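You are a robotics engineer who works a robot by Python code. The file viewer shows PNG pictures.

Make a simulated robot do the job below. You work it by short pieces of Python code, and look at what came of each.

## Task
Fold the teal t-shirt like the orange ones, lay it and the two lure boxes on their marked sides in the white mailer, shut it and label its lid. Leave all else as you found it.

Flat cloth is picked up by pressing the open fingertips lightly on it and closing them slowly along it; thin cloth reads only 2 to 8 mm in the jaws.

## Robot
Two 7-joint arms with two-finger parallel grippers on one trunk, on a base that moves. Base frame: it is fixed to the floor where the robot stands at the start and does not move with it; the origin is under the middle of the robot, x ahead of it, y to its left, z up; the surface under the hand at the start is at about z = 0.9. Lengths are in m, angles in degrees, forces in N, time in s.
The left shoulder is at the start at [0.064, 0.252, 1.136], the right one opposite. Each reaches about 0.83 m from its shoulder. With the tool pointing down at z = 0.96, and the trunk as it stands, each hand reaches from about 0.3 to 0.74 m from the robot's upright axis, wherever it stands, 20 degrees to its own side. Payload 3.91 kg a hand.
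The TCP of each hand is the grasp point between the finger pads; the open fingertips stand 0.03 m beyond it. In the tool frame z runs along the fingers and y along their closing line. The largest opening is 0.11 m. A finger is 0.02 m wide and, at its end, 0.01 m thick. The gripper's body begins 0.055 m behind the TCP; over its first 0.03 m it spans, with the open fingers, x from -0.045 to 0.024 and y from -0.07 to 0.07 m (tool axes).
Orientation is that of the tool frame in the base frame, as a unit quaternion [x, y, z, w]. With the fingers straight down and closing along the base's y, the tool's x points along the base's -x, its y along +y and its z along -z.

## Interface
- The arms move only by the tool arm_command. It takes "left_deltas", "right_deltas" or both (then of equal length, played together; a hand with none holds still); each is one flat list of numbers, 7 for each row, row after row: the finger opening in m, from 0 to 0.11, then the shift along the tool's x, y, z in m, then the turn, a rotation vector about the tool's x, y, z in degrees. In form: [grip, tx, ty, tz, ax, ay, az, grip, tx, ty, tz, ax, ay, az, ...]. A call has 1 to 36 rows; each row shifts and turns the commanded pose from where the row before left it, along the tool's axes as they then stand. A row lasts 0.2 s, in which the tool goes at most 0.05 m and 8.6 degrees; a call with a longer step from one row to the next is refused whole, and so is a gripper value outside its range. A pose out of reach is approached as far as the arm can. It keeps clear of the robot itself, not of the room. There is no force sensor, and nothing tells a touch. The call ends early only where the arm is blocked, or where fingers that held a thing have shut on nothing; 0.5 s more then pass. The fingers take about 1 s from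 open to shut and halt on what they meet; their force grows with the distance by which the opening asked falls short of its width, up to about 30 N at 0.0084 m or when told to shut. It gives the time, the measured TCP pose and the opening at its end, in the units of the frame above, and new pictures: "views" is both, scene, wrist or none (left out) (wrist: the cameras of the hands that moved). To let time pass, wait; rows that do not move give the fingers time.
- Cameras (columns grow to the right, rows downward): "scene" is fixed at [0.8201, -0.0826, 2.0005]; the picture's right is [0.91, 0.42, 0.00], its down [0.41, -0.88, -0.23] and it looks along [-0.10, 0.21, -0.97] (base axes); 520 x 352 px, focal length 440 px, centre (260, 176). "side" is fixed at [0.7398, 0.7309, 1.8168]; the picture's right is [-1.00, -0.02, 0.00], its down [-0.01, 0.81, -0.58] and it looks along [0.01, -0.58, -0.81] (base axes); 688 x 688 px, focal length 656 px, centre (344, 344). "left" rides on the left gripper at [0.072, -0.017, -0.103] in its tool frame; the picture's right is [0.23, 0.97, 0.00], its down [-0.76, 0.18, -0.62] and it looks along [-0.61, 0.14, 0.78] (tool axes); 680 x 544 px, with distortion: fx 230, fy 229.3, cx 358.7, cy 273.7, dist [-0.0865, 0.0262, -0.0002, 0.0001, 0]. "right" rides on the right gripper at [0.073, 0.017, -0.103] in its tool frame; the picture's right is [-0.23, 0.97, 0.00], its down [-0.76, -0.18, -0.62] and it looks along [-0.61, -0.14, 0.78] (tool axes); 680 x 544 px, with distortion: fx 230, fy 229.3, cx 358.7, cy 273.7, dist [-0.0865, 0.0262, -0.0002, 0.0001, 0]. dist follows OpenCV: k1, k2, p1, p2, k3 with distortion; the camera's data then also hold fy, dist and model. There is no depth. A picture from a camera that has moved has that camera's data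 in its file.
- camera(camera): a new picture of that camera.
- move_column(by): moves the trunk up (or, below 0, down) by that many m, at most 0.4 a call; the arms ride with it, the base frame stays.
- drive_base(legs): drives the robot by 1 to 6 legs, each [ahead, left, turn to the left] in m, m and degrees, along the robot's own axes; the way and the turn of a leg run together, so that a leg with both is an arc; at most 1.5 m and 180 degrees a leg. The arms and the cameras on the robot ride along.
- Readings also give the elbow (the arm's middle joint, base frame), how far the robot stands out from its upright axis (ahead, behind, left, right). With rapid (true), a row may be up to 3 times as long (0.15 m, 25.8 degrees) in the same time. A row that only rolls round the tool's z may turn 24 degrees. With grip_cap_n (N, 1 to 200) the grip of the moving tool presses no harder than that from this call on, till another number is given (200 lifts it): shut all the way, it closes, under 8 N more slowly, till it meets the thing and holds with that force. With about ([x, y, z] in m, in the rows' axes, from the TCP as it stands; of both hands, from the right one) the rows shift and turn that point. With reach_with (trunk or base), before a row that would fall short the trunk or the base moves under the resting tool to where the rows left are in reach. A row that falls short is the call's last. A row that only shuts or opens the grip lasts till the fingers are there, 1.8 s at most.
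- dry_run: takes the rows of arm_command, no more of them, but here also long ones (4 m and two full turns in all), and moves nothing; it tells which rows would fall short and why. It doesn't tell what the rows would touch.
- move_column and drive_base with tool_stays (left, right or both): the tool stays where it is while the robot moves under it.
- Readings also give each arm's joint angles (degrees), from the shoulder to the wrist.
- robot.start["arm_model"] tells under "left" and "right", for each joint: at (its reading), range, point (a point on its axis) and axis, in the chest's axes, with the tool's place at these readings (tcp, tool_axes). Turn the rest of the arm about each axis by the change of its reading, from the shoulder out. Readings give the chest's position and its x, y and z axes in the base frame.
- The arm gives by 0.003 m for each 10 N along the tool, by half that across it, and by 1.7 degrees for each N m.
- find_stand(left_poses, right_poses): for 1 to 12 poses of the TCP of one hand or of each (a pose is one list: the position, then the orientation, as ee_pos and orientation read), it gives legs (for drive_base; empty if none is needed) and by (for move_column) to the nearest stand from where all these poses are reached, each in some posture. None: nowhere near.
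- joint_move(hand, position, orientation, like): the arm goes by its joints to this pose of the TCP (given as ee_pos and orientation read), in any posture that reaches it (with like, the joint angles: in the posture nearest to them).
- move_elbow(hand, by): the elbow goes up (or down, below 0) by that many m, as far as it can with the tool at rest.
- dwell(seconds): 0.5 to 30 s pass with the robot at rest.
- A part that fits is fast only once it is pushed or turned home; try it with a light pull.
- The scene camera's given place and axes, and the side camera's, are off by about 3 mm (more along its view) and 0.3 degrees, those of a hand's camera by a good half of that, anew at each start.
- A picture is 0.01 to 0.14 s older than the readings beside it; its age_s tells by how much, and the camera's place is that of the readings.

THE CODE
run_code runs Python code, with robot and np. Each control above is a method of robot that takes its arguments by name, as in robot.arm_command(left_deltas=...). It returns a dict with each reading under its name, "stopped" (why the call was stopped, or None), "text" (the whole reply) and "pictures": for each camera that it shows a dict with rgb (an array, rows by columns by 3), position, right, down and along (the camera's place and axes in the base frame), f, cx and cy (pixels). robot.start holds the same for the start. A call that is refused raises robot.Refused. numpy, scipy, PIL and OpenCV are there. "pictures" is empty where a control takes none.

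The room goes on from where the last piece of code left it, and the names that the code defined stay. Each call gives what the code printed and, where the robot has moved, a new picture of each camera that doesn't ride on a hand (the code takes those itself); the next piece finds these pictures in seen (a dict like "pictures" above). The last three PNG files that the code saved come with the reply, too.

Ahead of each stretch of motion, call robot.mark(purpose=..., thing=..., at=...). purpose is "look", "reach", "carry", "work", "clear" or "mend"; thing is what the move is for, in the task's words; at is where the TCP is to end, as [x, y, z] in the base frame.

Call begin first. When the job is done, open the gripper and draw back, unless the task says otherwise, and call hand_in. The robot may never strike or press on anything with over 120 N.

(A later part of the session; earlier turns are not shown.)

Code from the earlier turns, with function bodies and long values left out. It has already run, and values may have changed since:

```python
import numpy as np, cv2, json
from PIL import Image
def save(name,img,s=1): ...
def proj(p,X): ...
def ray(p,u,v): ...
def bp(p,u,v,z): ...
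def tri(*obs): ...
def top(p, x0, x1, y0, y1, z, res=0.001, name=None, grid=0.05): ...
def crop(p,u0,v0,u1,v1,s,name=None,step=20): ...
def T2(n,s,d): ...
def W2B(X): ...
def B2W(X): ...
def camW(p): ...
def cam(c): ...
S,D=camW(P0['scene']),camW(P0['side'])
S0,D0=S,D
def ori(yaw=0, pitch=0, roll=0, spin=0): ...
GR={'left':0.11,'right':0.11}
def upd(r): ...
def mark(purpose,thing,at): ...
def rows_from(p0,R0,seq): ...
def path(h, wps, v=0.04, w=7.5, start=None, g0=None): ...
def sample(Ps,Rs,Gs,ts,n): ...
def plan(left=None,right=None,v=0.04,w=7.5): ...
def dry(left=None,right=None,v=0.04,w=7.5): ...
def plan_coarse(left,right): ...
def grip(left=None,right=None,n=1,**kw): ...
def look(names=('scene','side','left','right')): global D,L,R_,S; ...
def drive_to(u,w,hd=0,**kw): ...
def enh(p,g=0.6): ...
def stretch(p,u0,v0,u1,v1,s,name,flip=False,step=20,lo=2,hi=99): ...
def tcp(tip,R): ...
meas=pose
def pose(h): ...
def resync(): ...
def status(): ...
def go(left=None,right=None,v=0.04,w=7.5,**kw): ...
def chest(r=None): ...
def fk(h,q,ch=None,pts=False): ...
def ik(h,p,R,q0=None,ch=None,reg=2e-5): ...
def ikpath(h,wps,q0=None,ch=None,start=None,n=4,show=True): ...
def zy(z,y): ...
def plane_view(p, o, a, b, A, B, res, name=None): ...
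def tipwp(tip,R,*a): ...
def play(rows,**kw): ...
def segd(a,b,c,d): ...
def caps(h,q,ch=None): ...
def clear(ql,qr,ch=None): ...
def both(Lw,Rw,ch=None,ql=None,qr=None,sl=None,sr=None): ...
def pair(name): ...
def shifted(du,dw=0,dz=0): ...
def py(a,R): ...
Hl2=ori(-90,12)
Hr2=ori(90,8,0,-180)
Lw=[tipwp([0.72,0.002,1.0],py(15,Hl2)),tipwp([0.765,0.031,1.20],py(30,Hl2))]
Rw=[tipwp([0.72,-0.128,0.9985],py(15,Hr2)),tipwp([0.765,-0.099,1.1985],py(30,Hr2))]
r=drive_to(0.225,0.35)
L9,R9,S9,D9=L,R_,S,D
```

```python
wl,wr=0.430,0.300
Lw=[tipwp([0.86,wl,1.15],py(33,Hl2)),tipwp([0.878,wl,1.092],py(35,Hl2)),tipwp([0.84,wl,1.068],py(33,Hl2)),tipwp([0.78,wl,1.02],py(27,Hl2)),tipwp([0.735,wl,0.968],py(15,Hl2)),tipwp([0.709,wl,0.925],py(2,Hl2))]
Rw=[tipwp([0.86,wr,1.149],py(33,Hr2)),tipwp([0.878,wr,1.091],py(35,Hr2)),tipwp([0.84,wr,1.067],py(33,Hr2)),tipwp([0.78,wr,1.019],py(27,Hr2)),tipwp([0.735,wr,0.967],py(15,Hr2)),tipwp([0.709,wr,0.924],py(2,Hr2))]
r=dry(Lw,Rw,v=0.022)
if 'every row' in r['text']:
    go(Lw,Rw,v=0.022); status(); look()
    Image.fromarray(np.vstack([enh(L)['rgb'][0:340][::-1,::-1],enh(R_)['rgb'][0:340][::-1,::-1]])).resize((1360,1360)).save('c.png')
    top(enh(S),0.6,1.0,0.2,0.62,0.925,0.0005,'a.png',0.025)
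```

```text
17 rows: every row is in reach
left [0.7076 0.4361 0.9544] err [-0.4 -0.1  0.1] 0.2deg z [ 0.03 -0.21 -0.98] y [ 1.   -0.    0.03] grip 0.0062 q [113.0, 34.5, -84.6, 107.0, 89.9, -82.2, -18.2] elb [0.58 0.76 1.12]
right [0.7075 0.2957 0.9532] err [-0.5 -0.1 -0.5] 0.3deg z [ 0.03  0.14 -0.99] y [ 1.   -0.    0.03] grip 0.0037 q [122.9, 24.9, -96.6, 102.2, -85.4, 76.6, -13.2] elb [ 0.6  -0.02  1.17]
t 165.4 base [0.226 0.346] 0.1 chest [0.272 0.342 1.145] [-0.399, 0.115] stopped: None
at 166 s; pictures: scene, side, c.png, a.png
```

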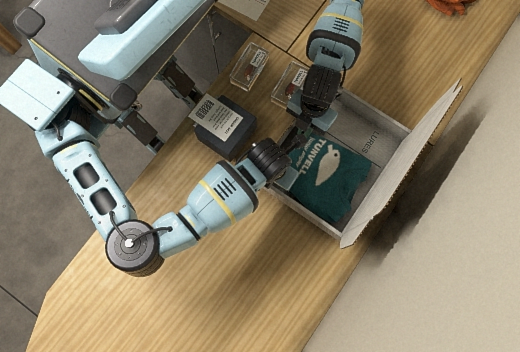

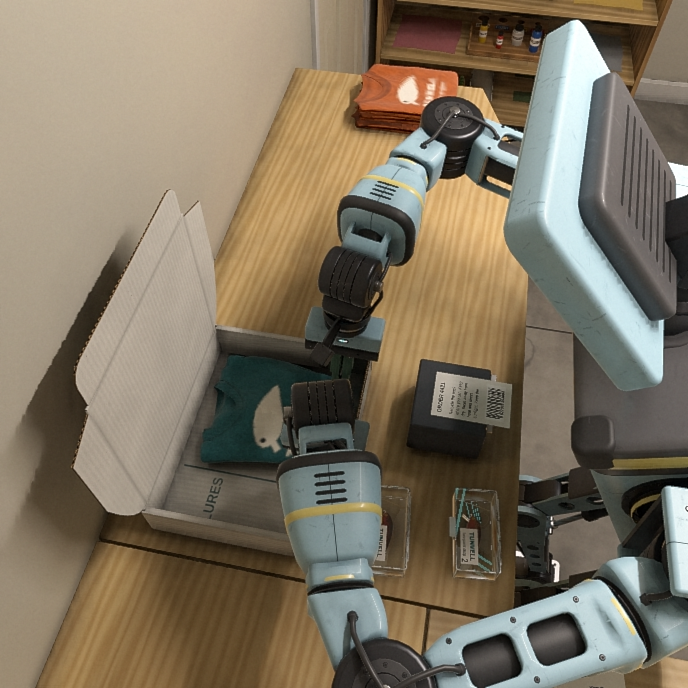

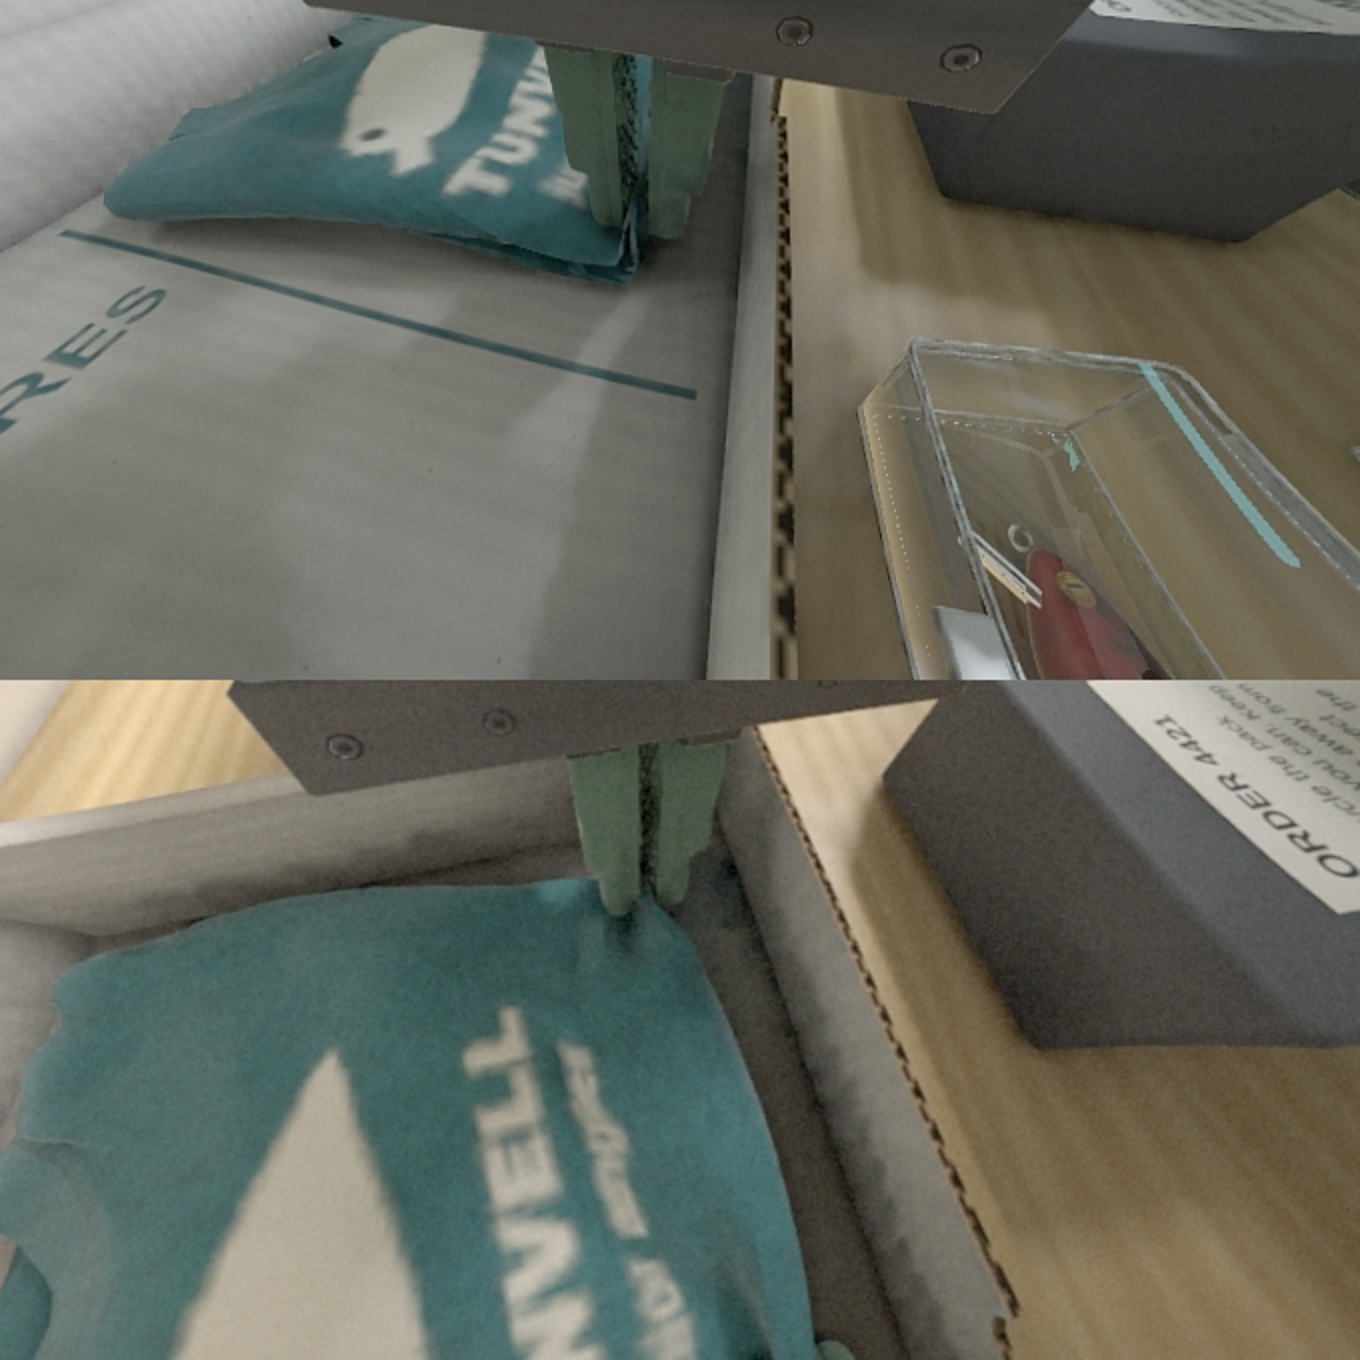

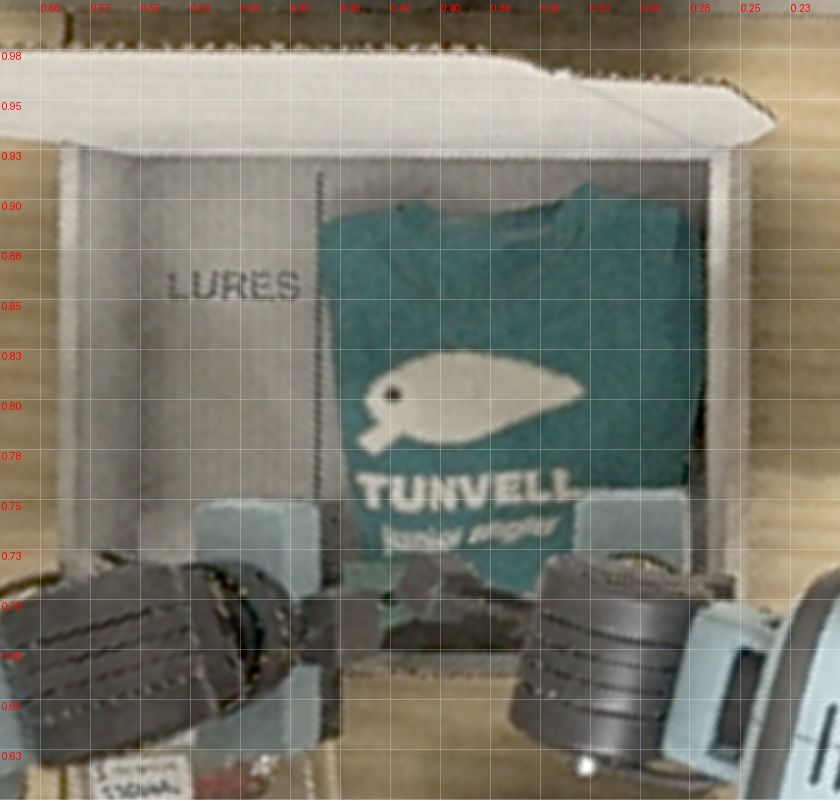

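```python
pl,Rl=pose('left'); pr,Rr=pose('right')
go([(pl+[0.0,-0.002,-0.007],Rl)],[(pr+[0.0,-0.002,-0.007],Rr)])
mark('clear','folded teal t-shirt',pl+[0,0,0.08])
grip(left=0.02,right=0.018)
Lw=[(pl+[0.001,0.008,0.04],Rl,0.02),(pl+[-0.01,0.02,0.085],Rl,0.03),([0.61,0.52,1.045],ori(-85,0),0.085)]
Rw=[(pr+[0.001,-0.008,0.04],Rr,0.018),(pr+[0.0,-0.015,0.085],Rr,0.018),([0.72,0.21,1.07],ori(90,15,0,-180),0.018)]
r=dry(Lw,Rw,v=0.03)
if 'every row' in r['text']:
    go(Lw,Rw,v=0.03); status(); look()
    Image.fromarray(np.vstack([enh(L)['rgb'][0:340][::-1,::-1],enh(R_)['rgb'][0:340][::-1,::-1]])).resize((1360,1360)).save('c.png')
    top(enh(S),0.6,1.0,0.2,0.62,0.925,0.0005,'a.png',0.025)
    top(enh(L),0.4,0.72,0.38,0.66,0.935,0.0003,'b.png',0.025)
```

```text
7 rows: every row is in reach
left [0.6096 0.5207 1.0449] err [-0.4  0.7 -0.1] 0.2deg z [-0.  0. -1.] y [ 1.    0.09 -0.  ] grip 0.0851 q [124.3, 46.2, -79.5, 126.3, 103.9, -99.7, -3.4] elb [0.54 0.81 1.18]
right [0.7193 0.2099 1.07  ] err [-0.7 -0.1  0. ] 0.1deg z [-0.    0.26 -0.97] y [ 1. -0. -0.] grip 0.0178 q [129.4, 39.5, -87.0, 101.8, -71.3, 85.3, -26.0] elb [ 0.56 -0.1   1.2 ]
t 169.4 base [0.226 0.346] 0.1 chest [0.271 0.342 1.147] [-0.399, 0.115] stopped: None
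at 169 s; pictures: scene, side, c.png, a.png, b.png
```

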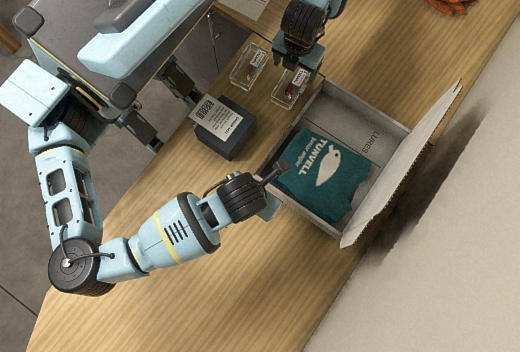

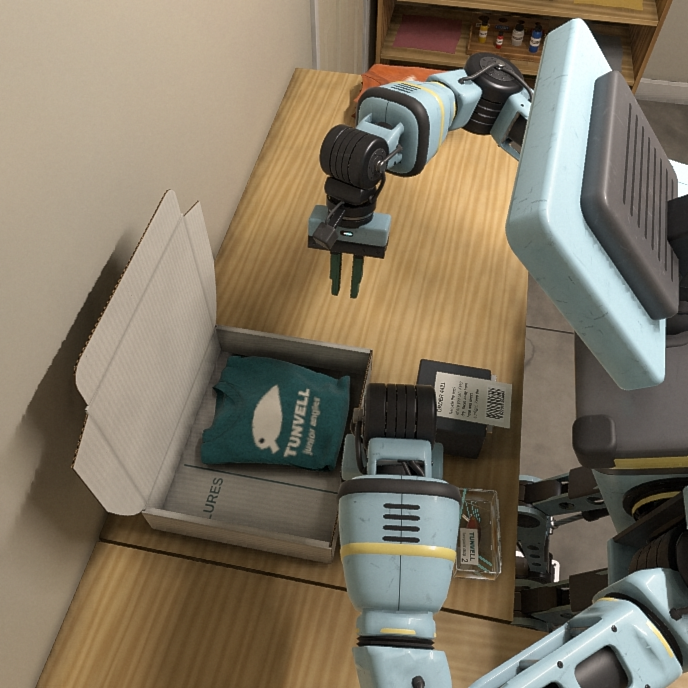

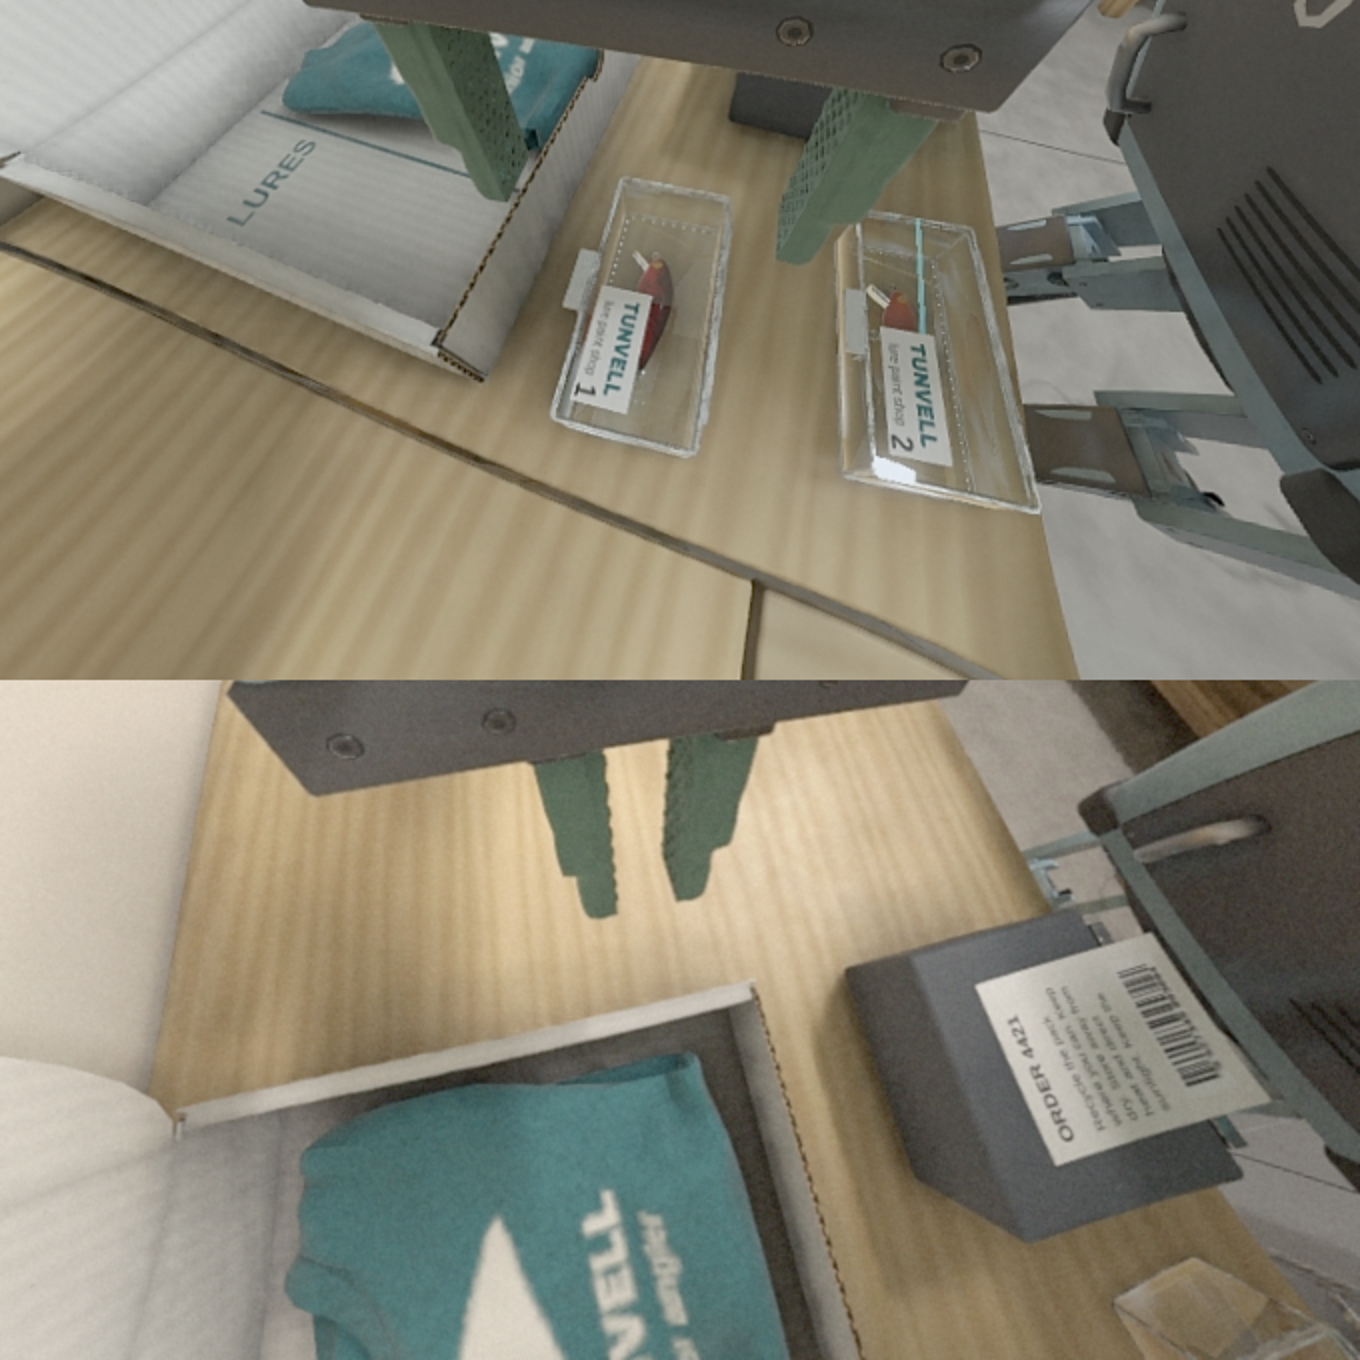

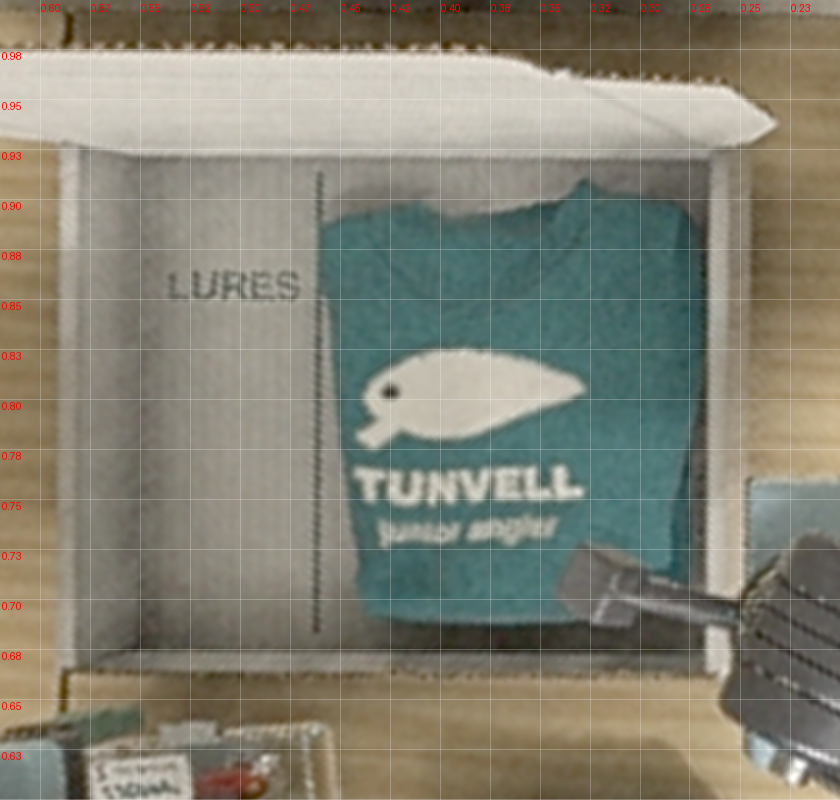

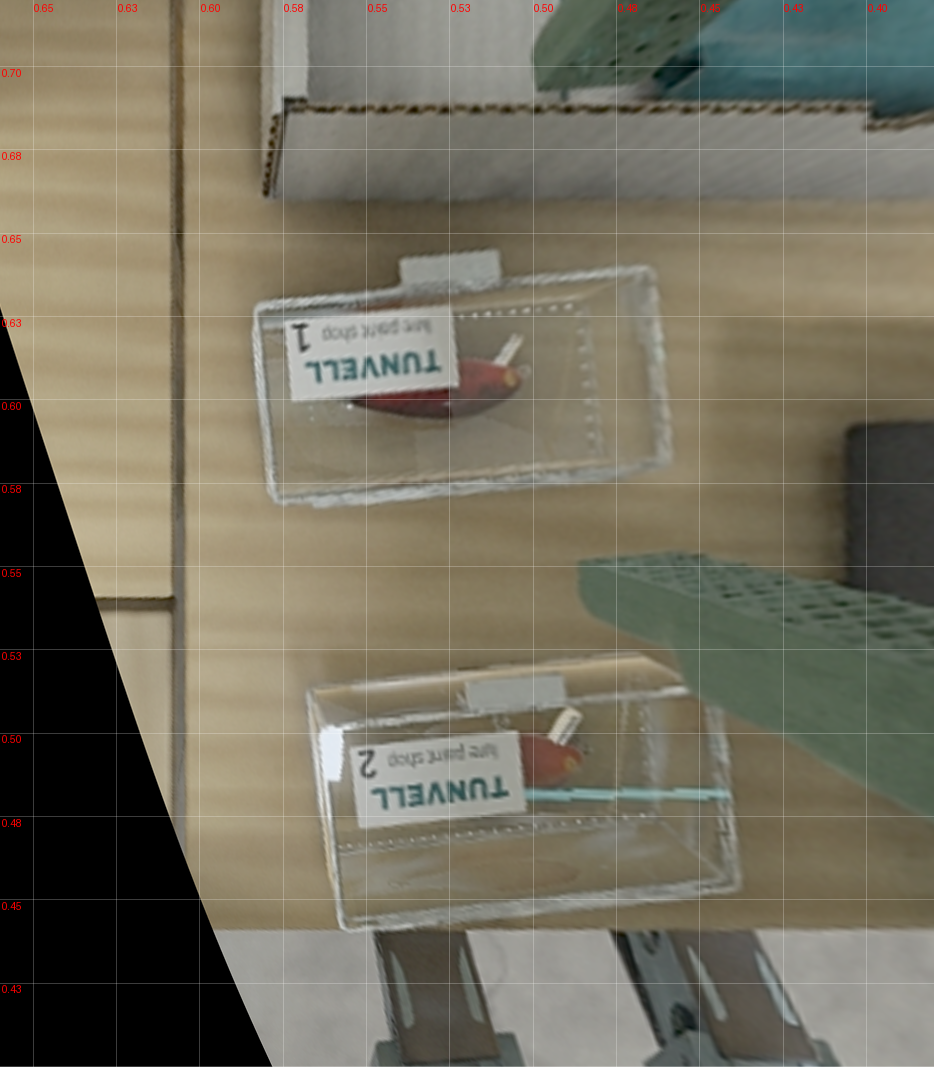

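```python
L10,R10,S10,D10=L,R_,S,D
crop(enh(S10),270,110,385,230,8,'a.png',10); crop(enh(D10),190,340,360,480,6,'b.png',10)
crop(enh(L10),140,70,480,270,4,'c.png',10)
# finger profile from the left camera (front face x=+0.01 in the tool frame)
def in_tool(p,h,u,v,x=0.01):
    P_,R=meas(h); o=R.T@(p['position']-P_); d=R.T@ray(p,u,v); return (o+d*(x-o[0])/d[0]).round(4)
for px in[(425,238),(438,242),(446,253),(456,261),(470,280),(497,327)]: print(px,in_tool(L10,'left',*px))
```

```text
(425, 238) [0.01   0.0431 0.0284]
(438, 242) [0.01   0.052  0.0268]
(446, 253) [0.01   0.0538 0.0142]
(456, 261) [0.01   0.0581 0.0071]
(470, 280) [ 0.01    0.0604 -0.01  ]
(497, 327) [ 0.01    0.0606 -0.042 ]
at 169 s; pictures: a.png, b.png, c.png
```

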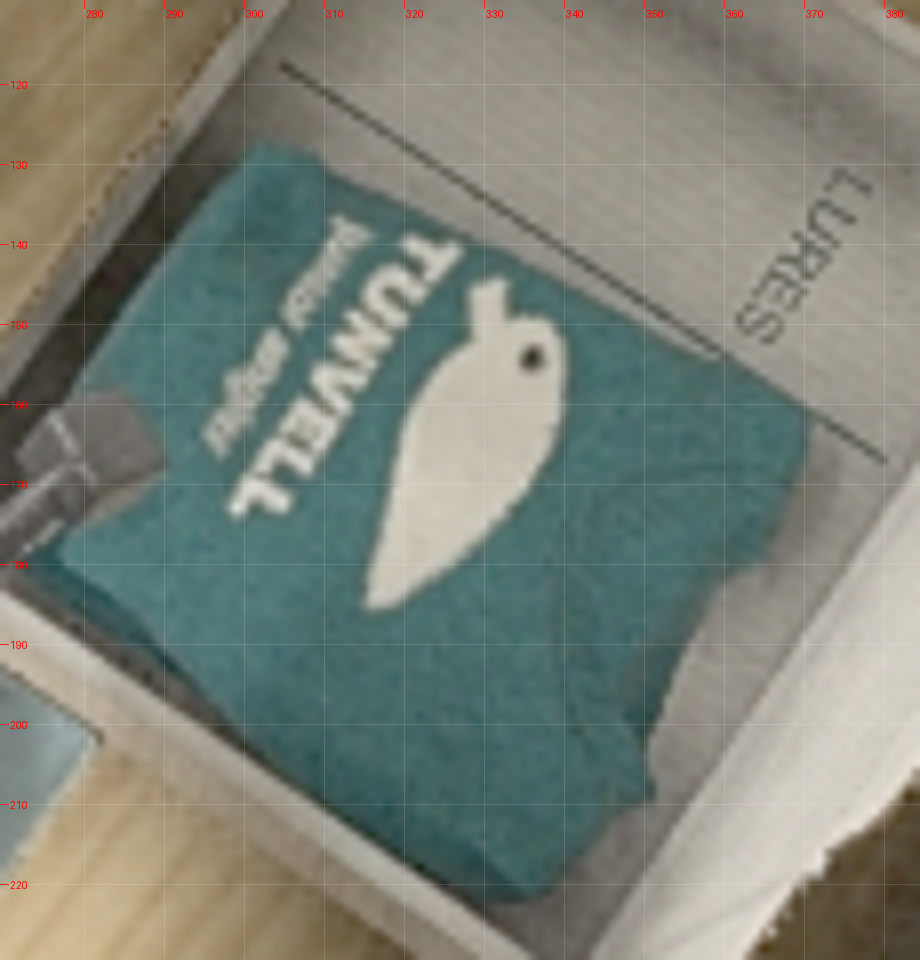

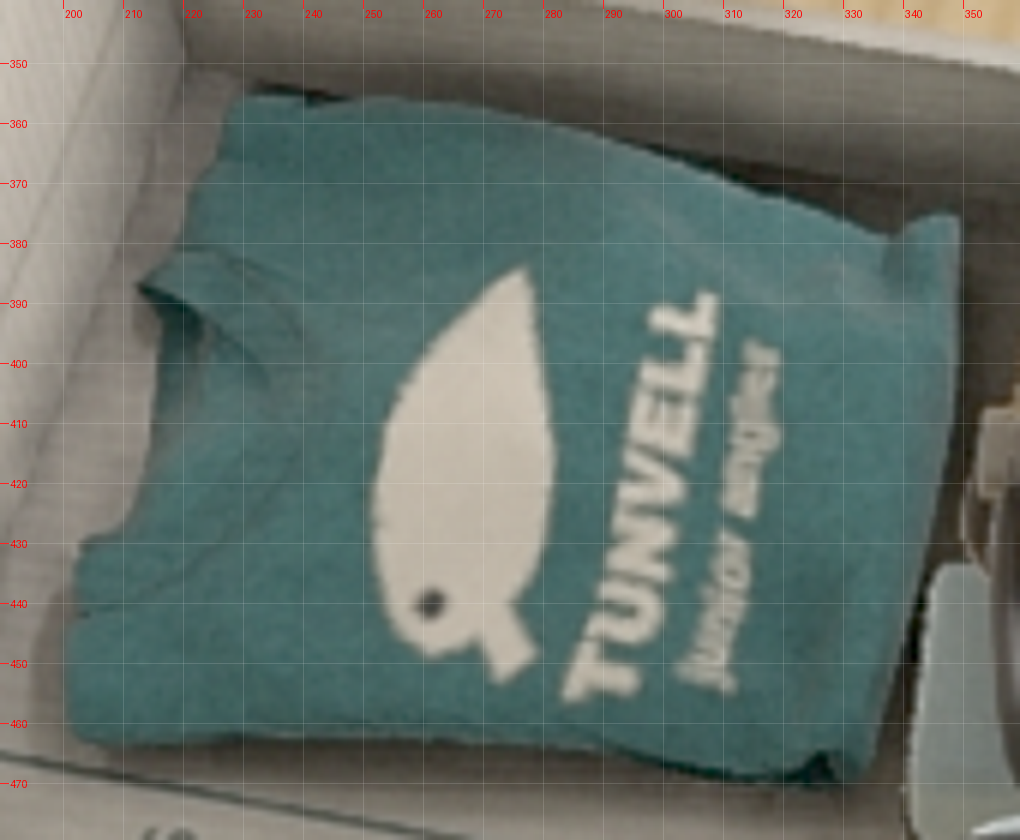

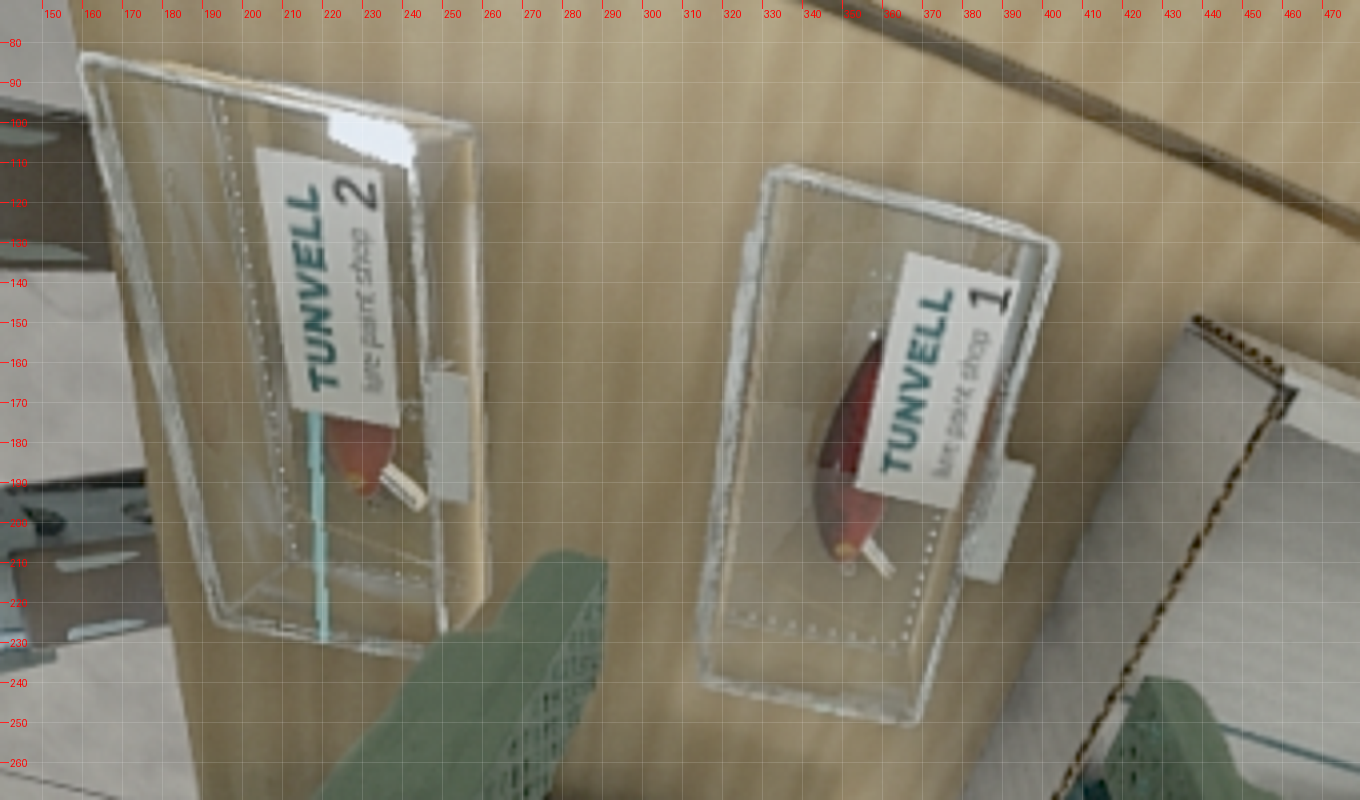

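```python
print('eye',tri((S10,336,154),(D10,261.5,440)))
print('tail',tri((S10,315.5,185.5),(D10,276.5,384),(R10,430.5,70.5)))
print('neck R',tri((S10,351,209),(D10,212.5,387)))
print('sh L',tri((S10,370,162),(D10,201,461)))
print('L of TUNVELL',tri((S10,298.5,173.5),(D10,308.5,388.5)))
print('fold R',tri((S10,276,179),(D10,349,375.5)))
for n,l,s,d in[('1 near-left',(333,111.5),(291.5,61),(406,568)),('1 far-left',(403,131),(310,70),(362,564)),('1 far-right',(368,250),(289.5,105),(369,484)),('1 near-right',(315,241),(271,95),(409,488)),
  ('2 near-left',(160,83),(250.5,42),(500,572)),('2 near-right',(193,225),(229,76),(496,491)),('2 far-left',(242,107),(268,51),(456,569))]:
    print(n,tri((L10,*l),(S0,*s),(D0,*d)),bp(L10,*l,0.937).round(4))
print('mailer FL top',bp(L10,463,167,0.964),'bottom',bp(L10,438,149,0.902), tri((L10,463,167),(S0,324.5,76.5),(D0,331,547)))
print('inner left wall',bp(L10,458,175,0.964),bp(L10,679-30/2,339-165/2,0.964))
```

```text
eye (array([0.8064, 0.4245, 0.9315]), [1.2, 2.0])
tail (array([0.8069, 0.3269, 0.9349]), [0.9, 2.4, 3.2])
neck R (array([0.9151, 0.334 , 0.9056]), [1.5, 2.4])
sh L (array([0.8906, 0.4647, 0.909 ]), [1.8, 3.0])
L of TUNVELL (array([0.7566, 0.3264, 0.9376]), [0.9, 1.5])
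fold R (array([0.7086, 0.2838, 0.9231]), [2.6, 4.0])
1 near-left (array([0.5694, 0.5746, 0.931 ]), [4.9, 0.9, 1.9]) [0.5704 0.5785 0.937 ]
1 far-left (array([0.6266, 0.5801, 0.9342]), [4.2, 1.6, 1.9]) [0.6273 0.5831 0.937 ]
1 far-right (array([0.6373, 0.4655, 0.9358]), [1.6, 1.3, 1.1]) [0.6385 0.4668 0.937 ]
1 near-right (array([0.5808, 0.4603, 0.9362]), [0.8, 0.6, 1.0]) [0.5814 0.4601 0.937 ]
2 near-left (array([0.4466, 0.5562, 0.9368]), [7.9, 1.0, 1.2]) [0.4432 0.558  0.937 ]
2 near-right (array([0.4581, 0.4418, 0.9379]), [3.0, 0.6, 1.5]) [0.4544 0.4401 0.937 ]
2 far-left (array([0.5023, 0.5608, 0.9338]), [1.9, 0.6, 2.3]) [0.5022 0.5608 0.937 ]
mailer FL top [0.67592773 0.57724206 0.964     ] bottom [0.67287514 0.57863933 0.902     ] (array([0.672 , 0.5739, 0.9635]), [7.2, 2.0, 0.3])
inner left wall [0.67550445 0.57070526 0.964     ] [0.92458389 0.57254062 0.964     ]
at 169 s; pictures: none, as the robot has not moved
```

```python
Rl=ori(-84.6,0)
g=np.array([0.601,0.552,0.942])
Lw=[(g+[0,0,0.055],Rl,0.072),(g,Rl,0.072,0.02)]
r=dry(Lw)
if 'every row' in r['text']:
    mark('reach','lure box 1',g)
    go(Lw,v=0.03); status(); look(['left']); save('a.png',enh(L)['rgb'][:340][::-1,::-1],2)
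    grip(left=0.0,grip_cap_n=10); status(); look(['left']); save('b.png',enh(L)['rgb'][:340][::-1,::-1],2)
```

```text
5 rows: every row is in reach
left [0.6003 0.5515 0.9421] err [-0.7 -0.5  0.1] 0.5deg z [ 0.    0.01 -1.  ] y [1.   0.09 0.  ] grip 0.0722 q [114.0, 53.8, -87.5, 132.3, 88.8, -91.7, -6.5] elb [0.51 0.85 1.13]
right [0.7196 0.2095 1.0701] err [-0.4 -0.5  0.1] 0.2deg z [ 0.    0.26 -0.97] y [ 1. -0. -0.] grip 0.0178 q [129.8, 39.4, -86.8, 101.7, -71.1, 85.6, -25.9] elb [ 0.56 -0.1   1.2 ]
t 170.8 base [0.226 0.346] 0.1 chest [0.272 0.341 1.145] [-0.399, 0.115] stopped: None
left [0.6002 0.5519 0.942 ] err [-0.8 -0.1 -0. ] 0.5deg z [ 0.    0.01 -1.  ] y [1.   0.09 0.  ] grip 0.0586 q [114.0, 53.9, -87.5, 132.3, 88.7, -91.6, -6.6] elb [0.51 0.85 1.13]
right [0.7195 0.2095 1.07  ] err [-0.5 -0.5  0. ] 0.2deg z [ 0.    0.26 -0.97] y [ 1. -0. -0.] grip 0.0178 q [129.8, 39.4, -86.8, 101.7, -71.1, 85.6, -25.9] elb [ 0.56 -0.1   1.2 ]
t 172.1 base [0.226 0.346] 0.1 chest [0.272 0.341 1.144] [-0.399, 0.115] stopped: None
at 172 s; pictures: scene, side, a.png, b.png
```

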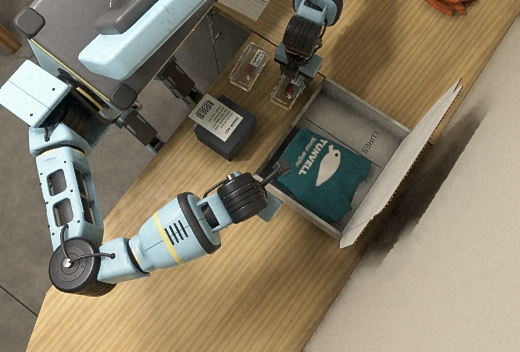

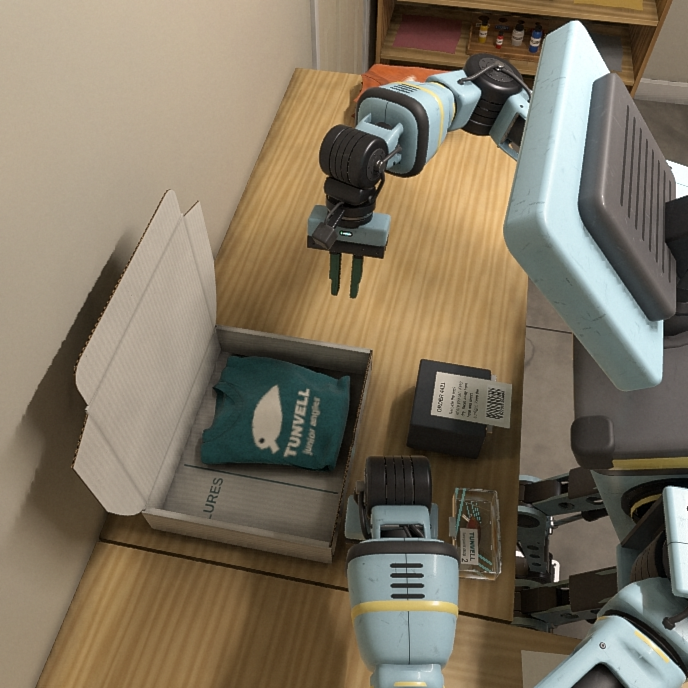

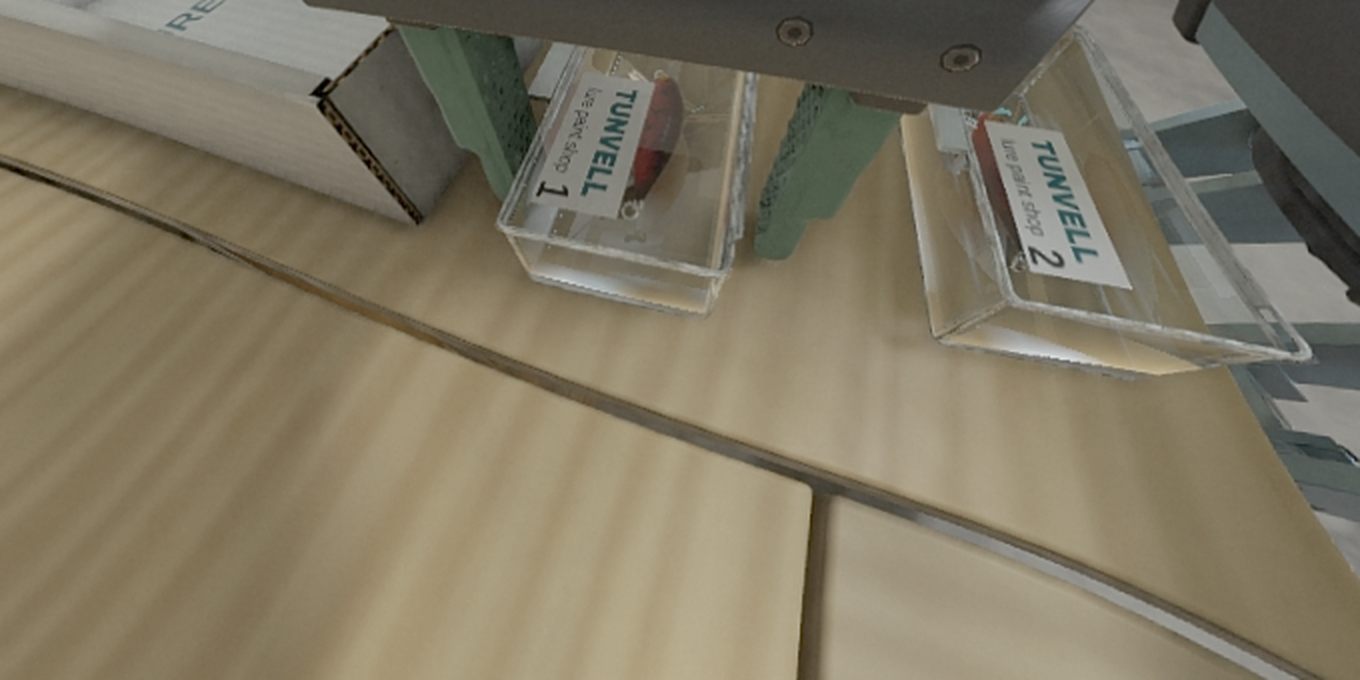

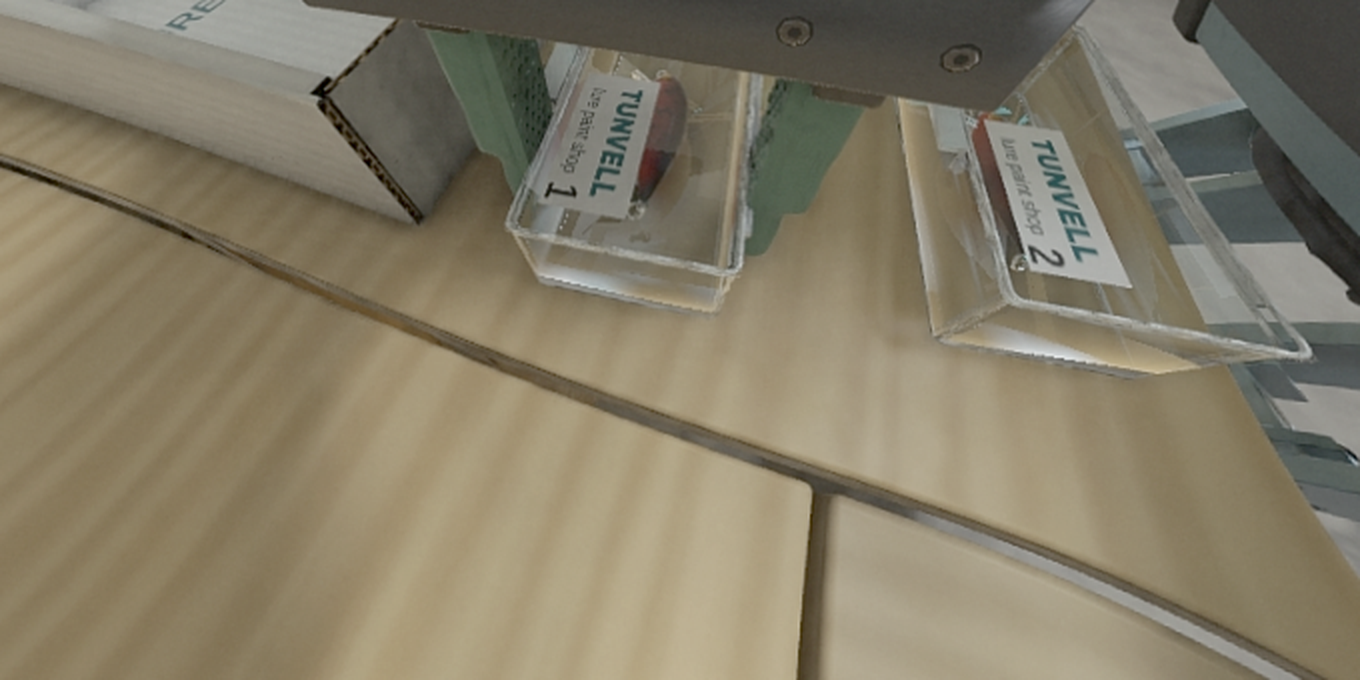

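```python
P_,R=meas('left')
for px in[(425.5,225),(310,202.5)]: print(R.T@(bp(L,*px,0.937)-P_))
Lw=[(g+[-0.003,0,0.05],Rl),(g+[0.01,-0.005,0.09],ori(-78,0)),([0.72,0.52,1.04],ori(-35,0)),([0.822,0.509,1.025],ori(0,0))]
r=dry(Lw,v=0.03)
if 'every row' in r['text']:
    mark('carry','lure box 1',[0.83,0.509,0.946])
    go(Lw,v=0.03); status(); look(); L11=L
    save('a.png',enh(L)['rgb'][:340][::-1,::-1],2)
    top(enh(L),0.66,0.96,0.42,0.62,0.905,0.0003,'b.png',0.01)
    crop(enh(D),130,380,360,580,5,'c.png',10)
```

```text
[0.02842648 0.03020045 0.0052364 ]
[ 0.02692693 -0.02980028  0.00515864]
14 rows: every row is in reach
STOPPED stopped in row 4 (left hand): the held thing left the tool; the commanded pose is now the measured one
left [0.6158 0.5457 1.0327] err [0. 0. 0.] 0.0deg z [ 0. -0. -1.] y [0.96 0.27 0.  ] grip 0.0493 q [124.1, 51.0, -81.1, 126.7, 102.3, -98.7, 2.5] elb [0.52 0.83 1.17]
right [0.7196 0.2097 1.0699] err [0. 0. 0.] 0.0deg z [ 0.    0.26 -0.97] y [ 1. -0. -0.] grip 0.0178 q [129.8, 39.4, -86.8, 101.7, -71.1, 85.6, -25.9] elb [ 0.56 -0.1   1.2 ]
t 173.3 base [0.226 0.346] 0.1 chest [0.272 0.342 1.144] [-0.399, 0.115] stopped: stopped in row 4 (left hand): the held thing left the tool; the commanded pose is now the measured one
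at 174 s; pictures: scene, side, a.png, b.png, c.png
```

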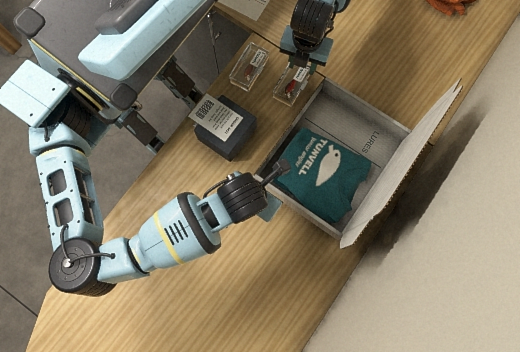

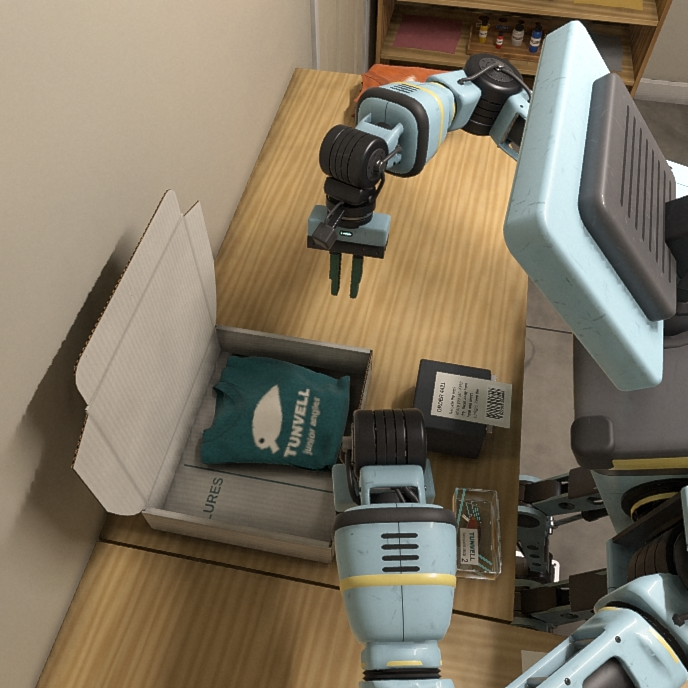

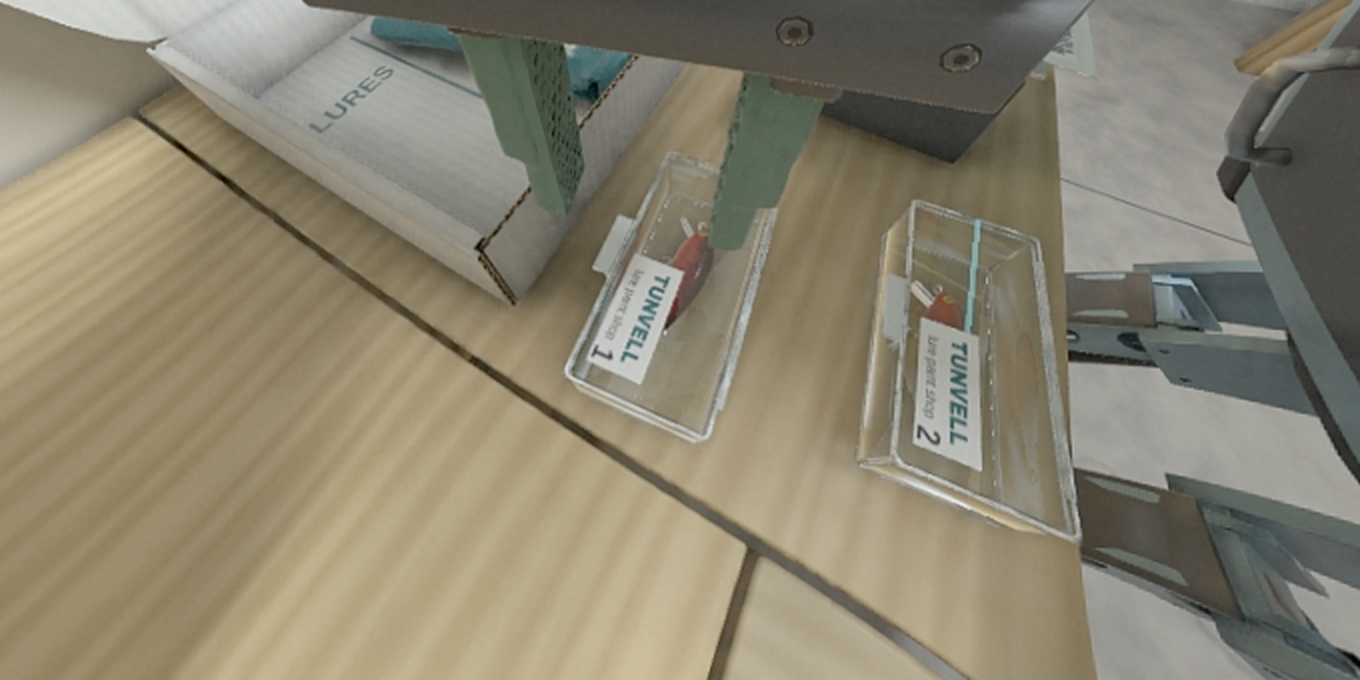

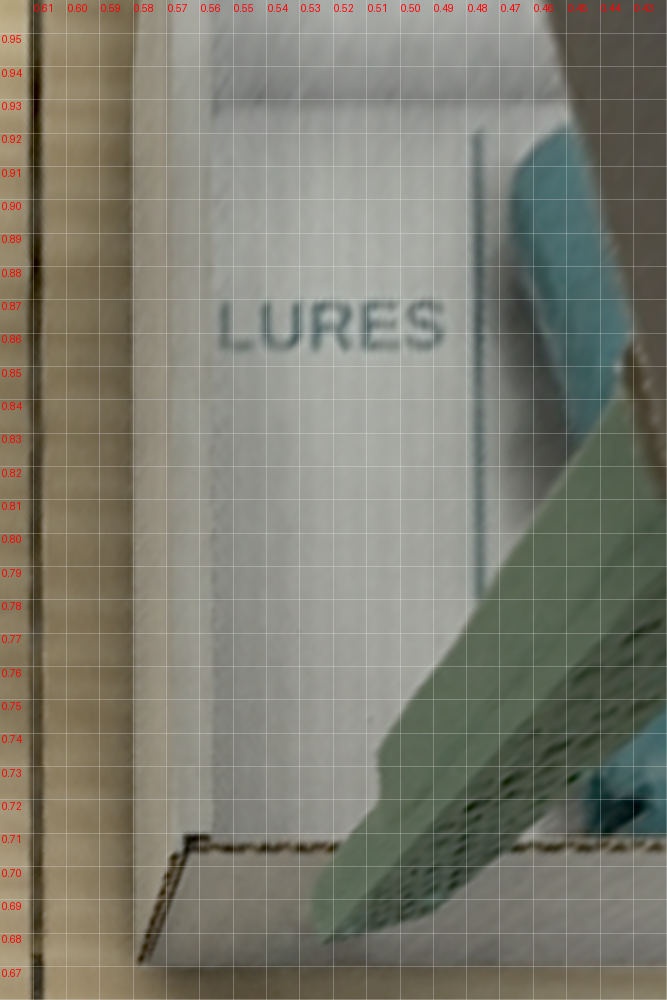

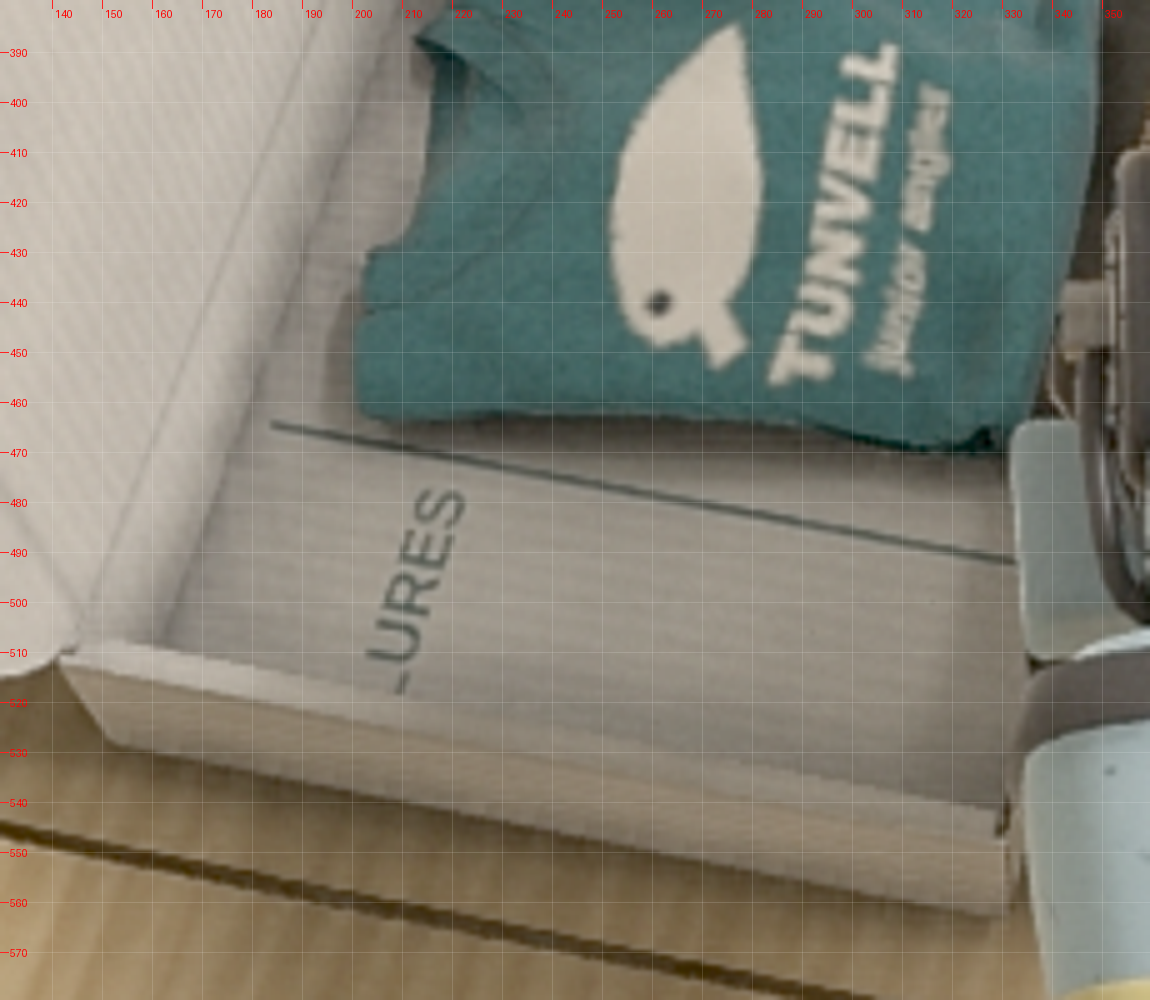

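```python
GR['left']=0.049
resync()
GR['left']=0.049
print(status())
look(['scene','side','left'])
top(D,0.42,0.72,0.38,0.64,0.937,0.0004,'a.png',0.02)
save('b.png',L['rgb'][::-1,::-1],1.5)
save('c.png',D['rgb'],1.5)
```

```text
left [0.6158 0.5457 1.0327] err [0. 0. 0.] 0.0deg z [ 0. -0. -1.] y [0.96 0.27 0.  ] grip 0.0493 q [124.1, 51.0, -81.1, 126.7, 102.3, -98.7, 2.5] elb [0.52 0.83 1.17]
right [0.7196 0.2097 1.0699] err [0. 0. 0.] 0.0deg z [ 0.    0.26 -0.97] y [ 1. -0. -0.] grip 0.0178 q [129.8, 39.4, -86.8, 101.7, -71.1, 85.6, -25.9] elb [ 0.56 -0.1   1.2 ]
t 173.3 base [0.226 0.346] 0.1 chest [0.272 0.342 1.144] [-0.399, 0.115] stopped: stopped in row 4 (left hand): the held thing left the tool; the commanded pose is now the measured one
None
at 176 s; pictures: a.png, b.png, c.png
```

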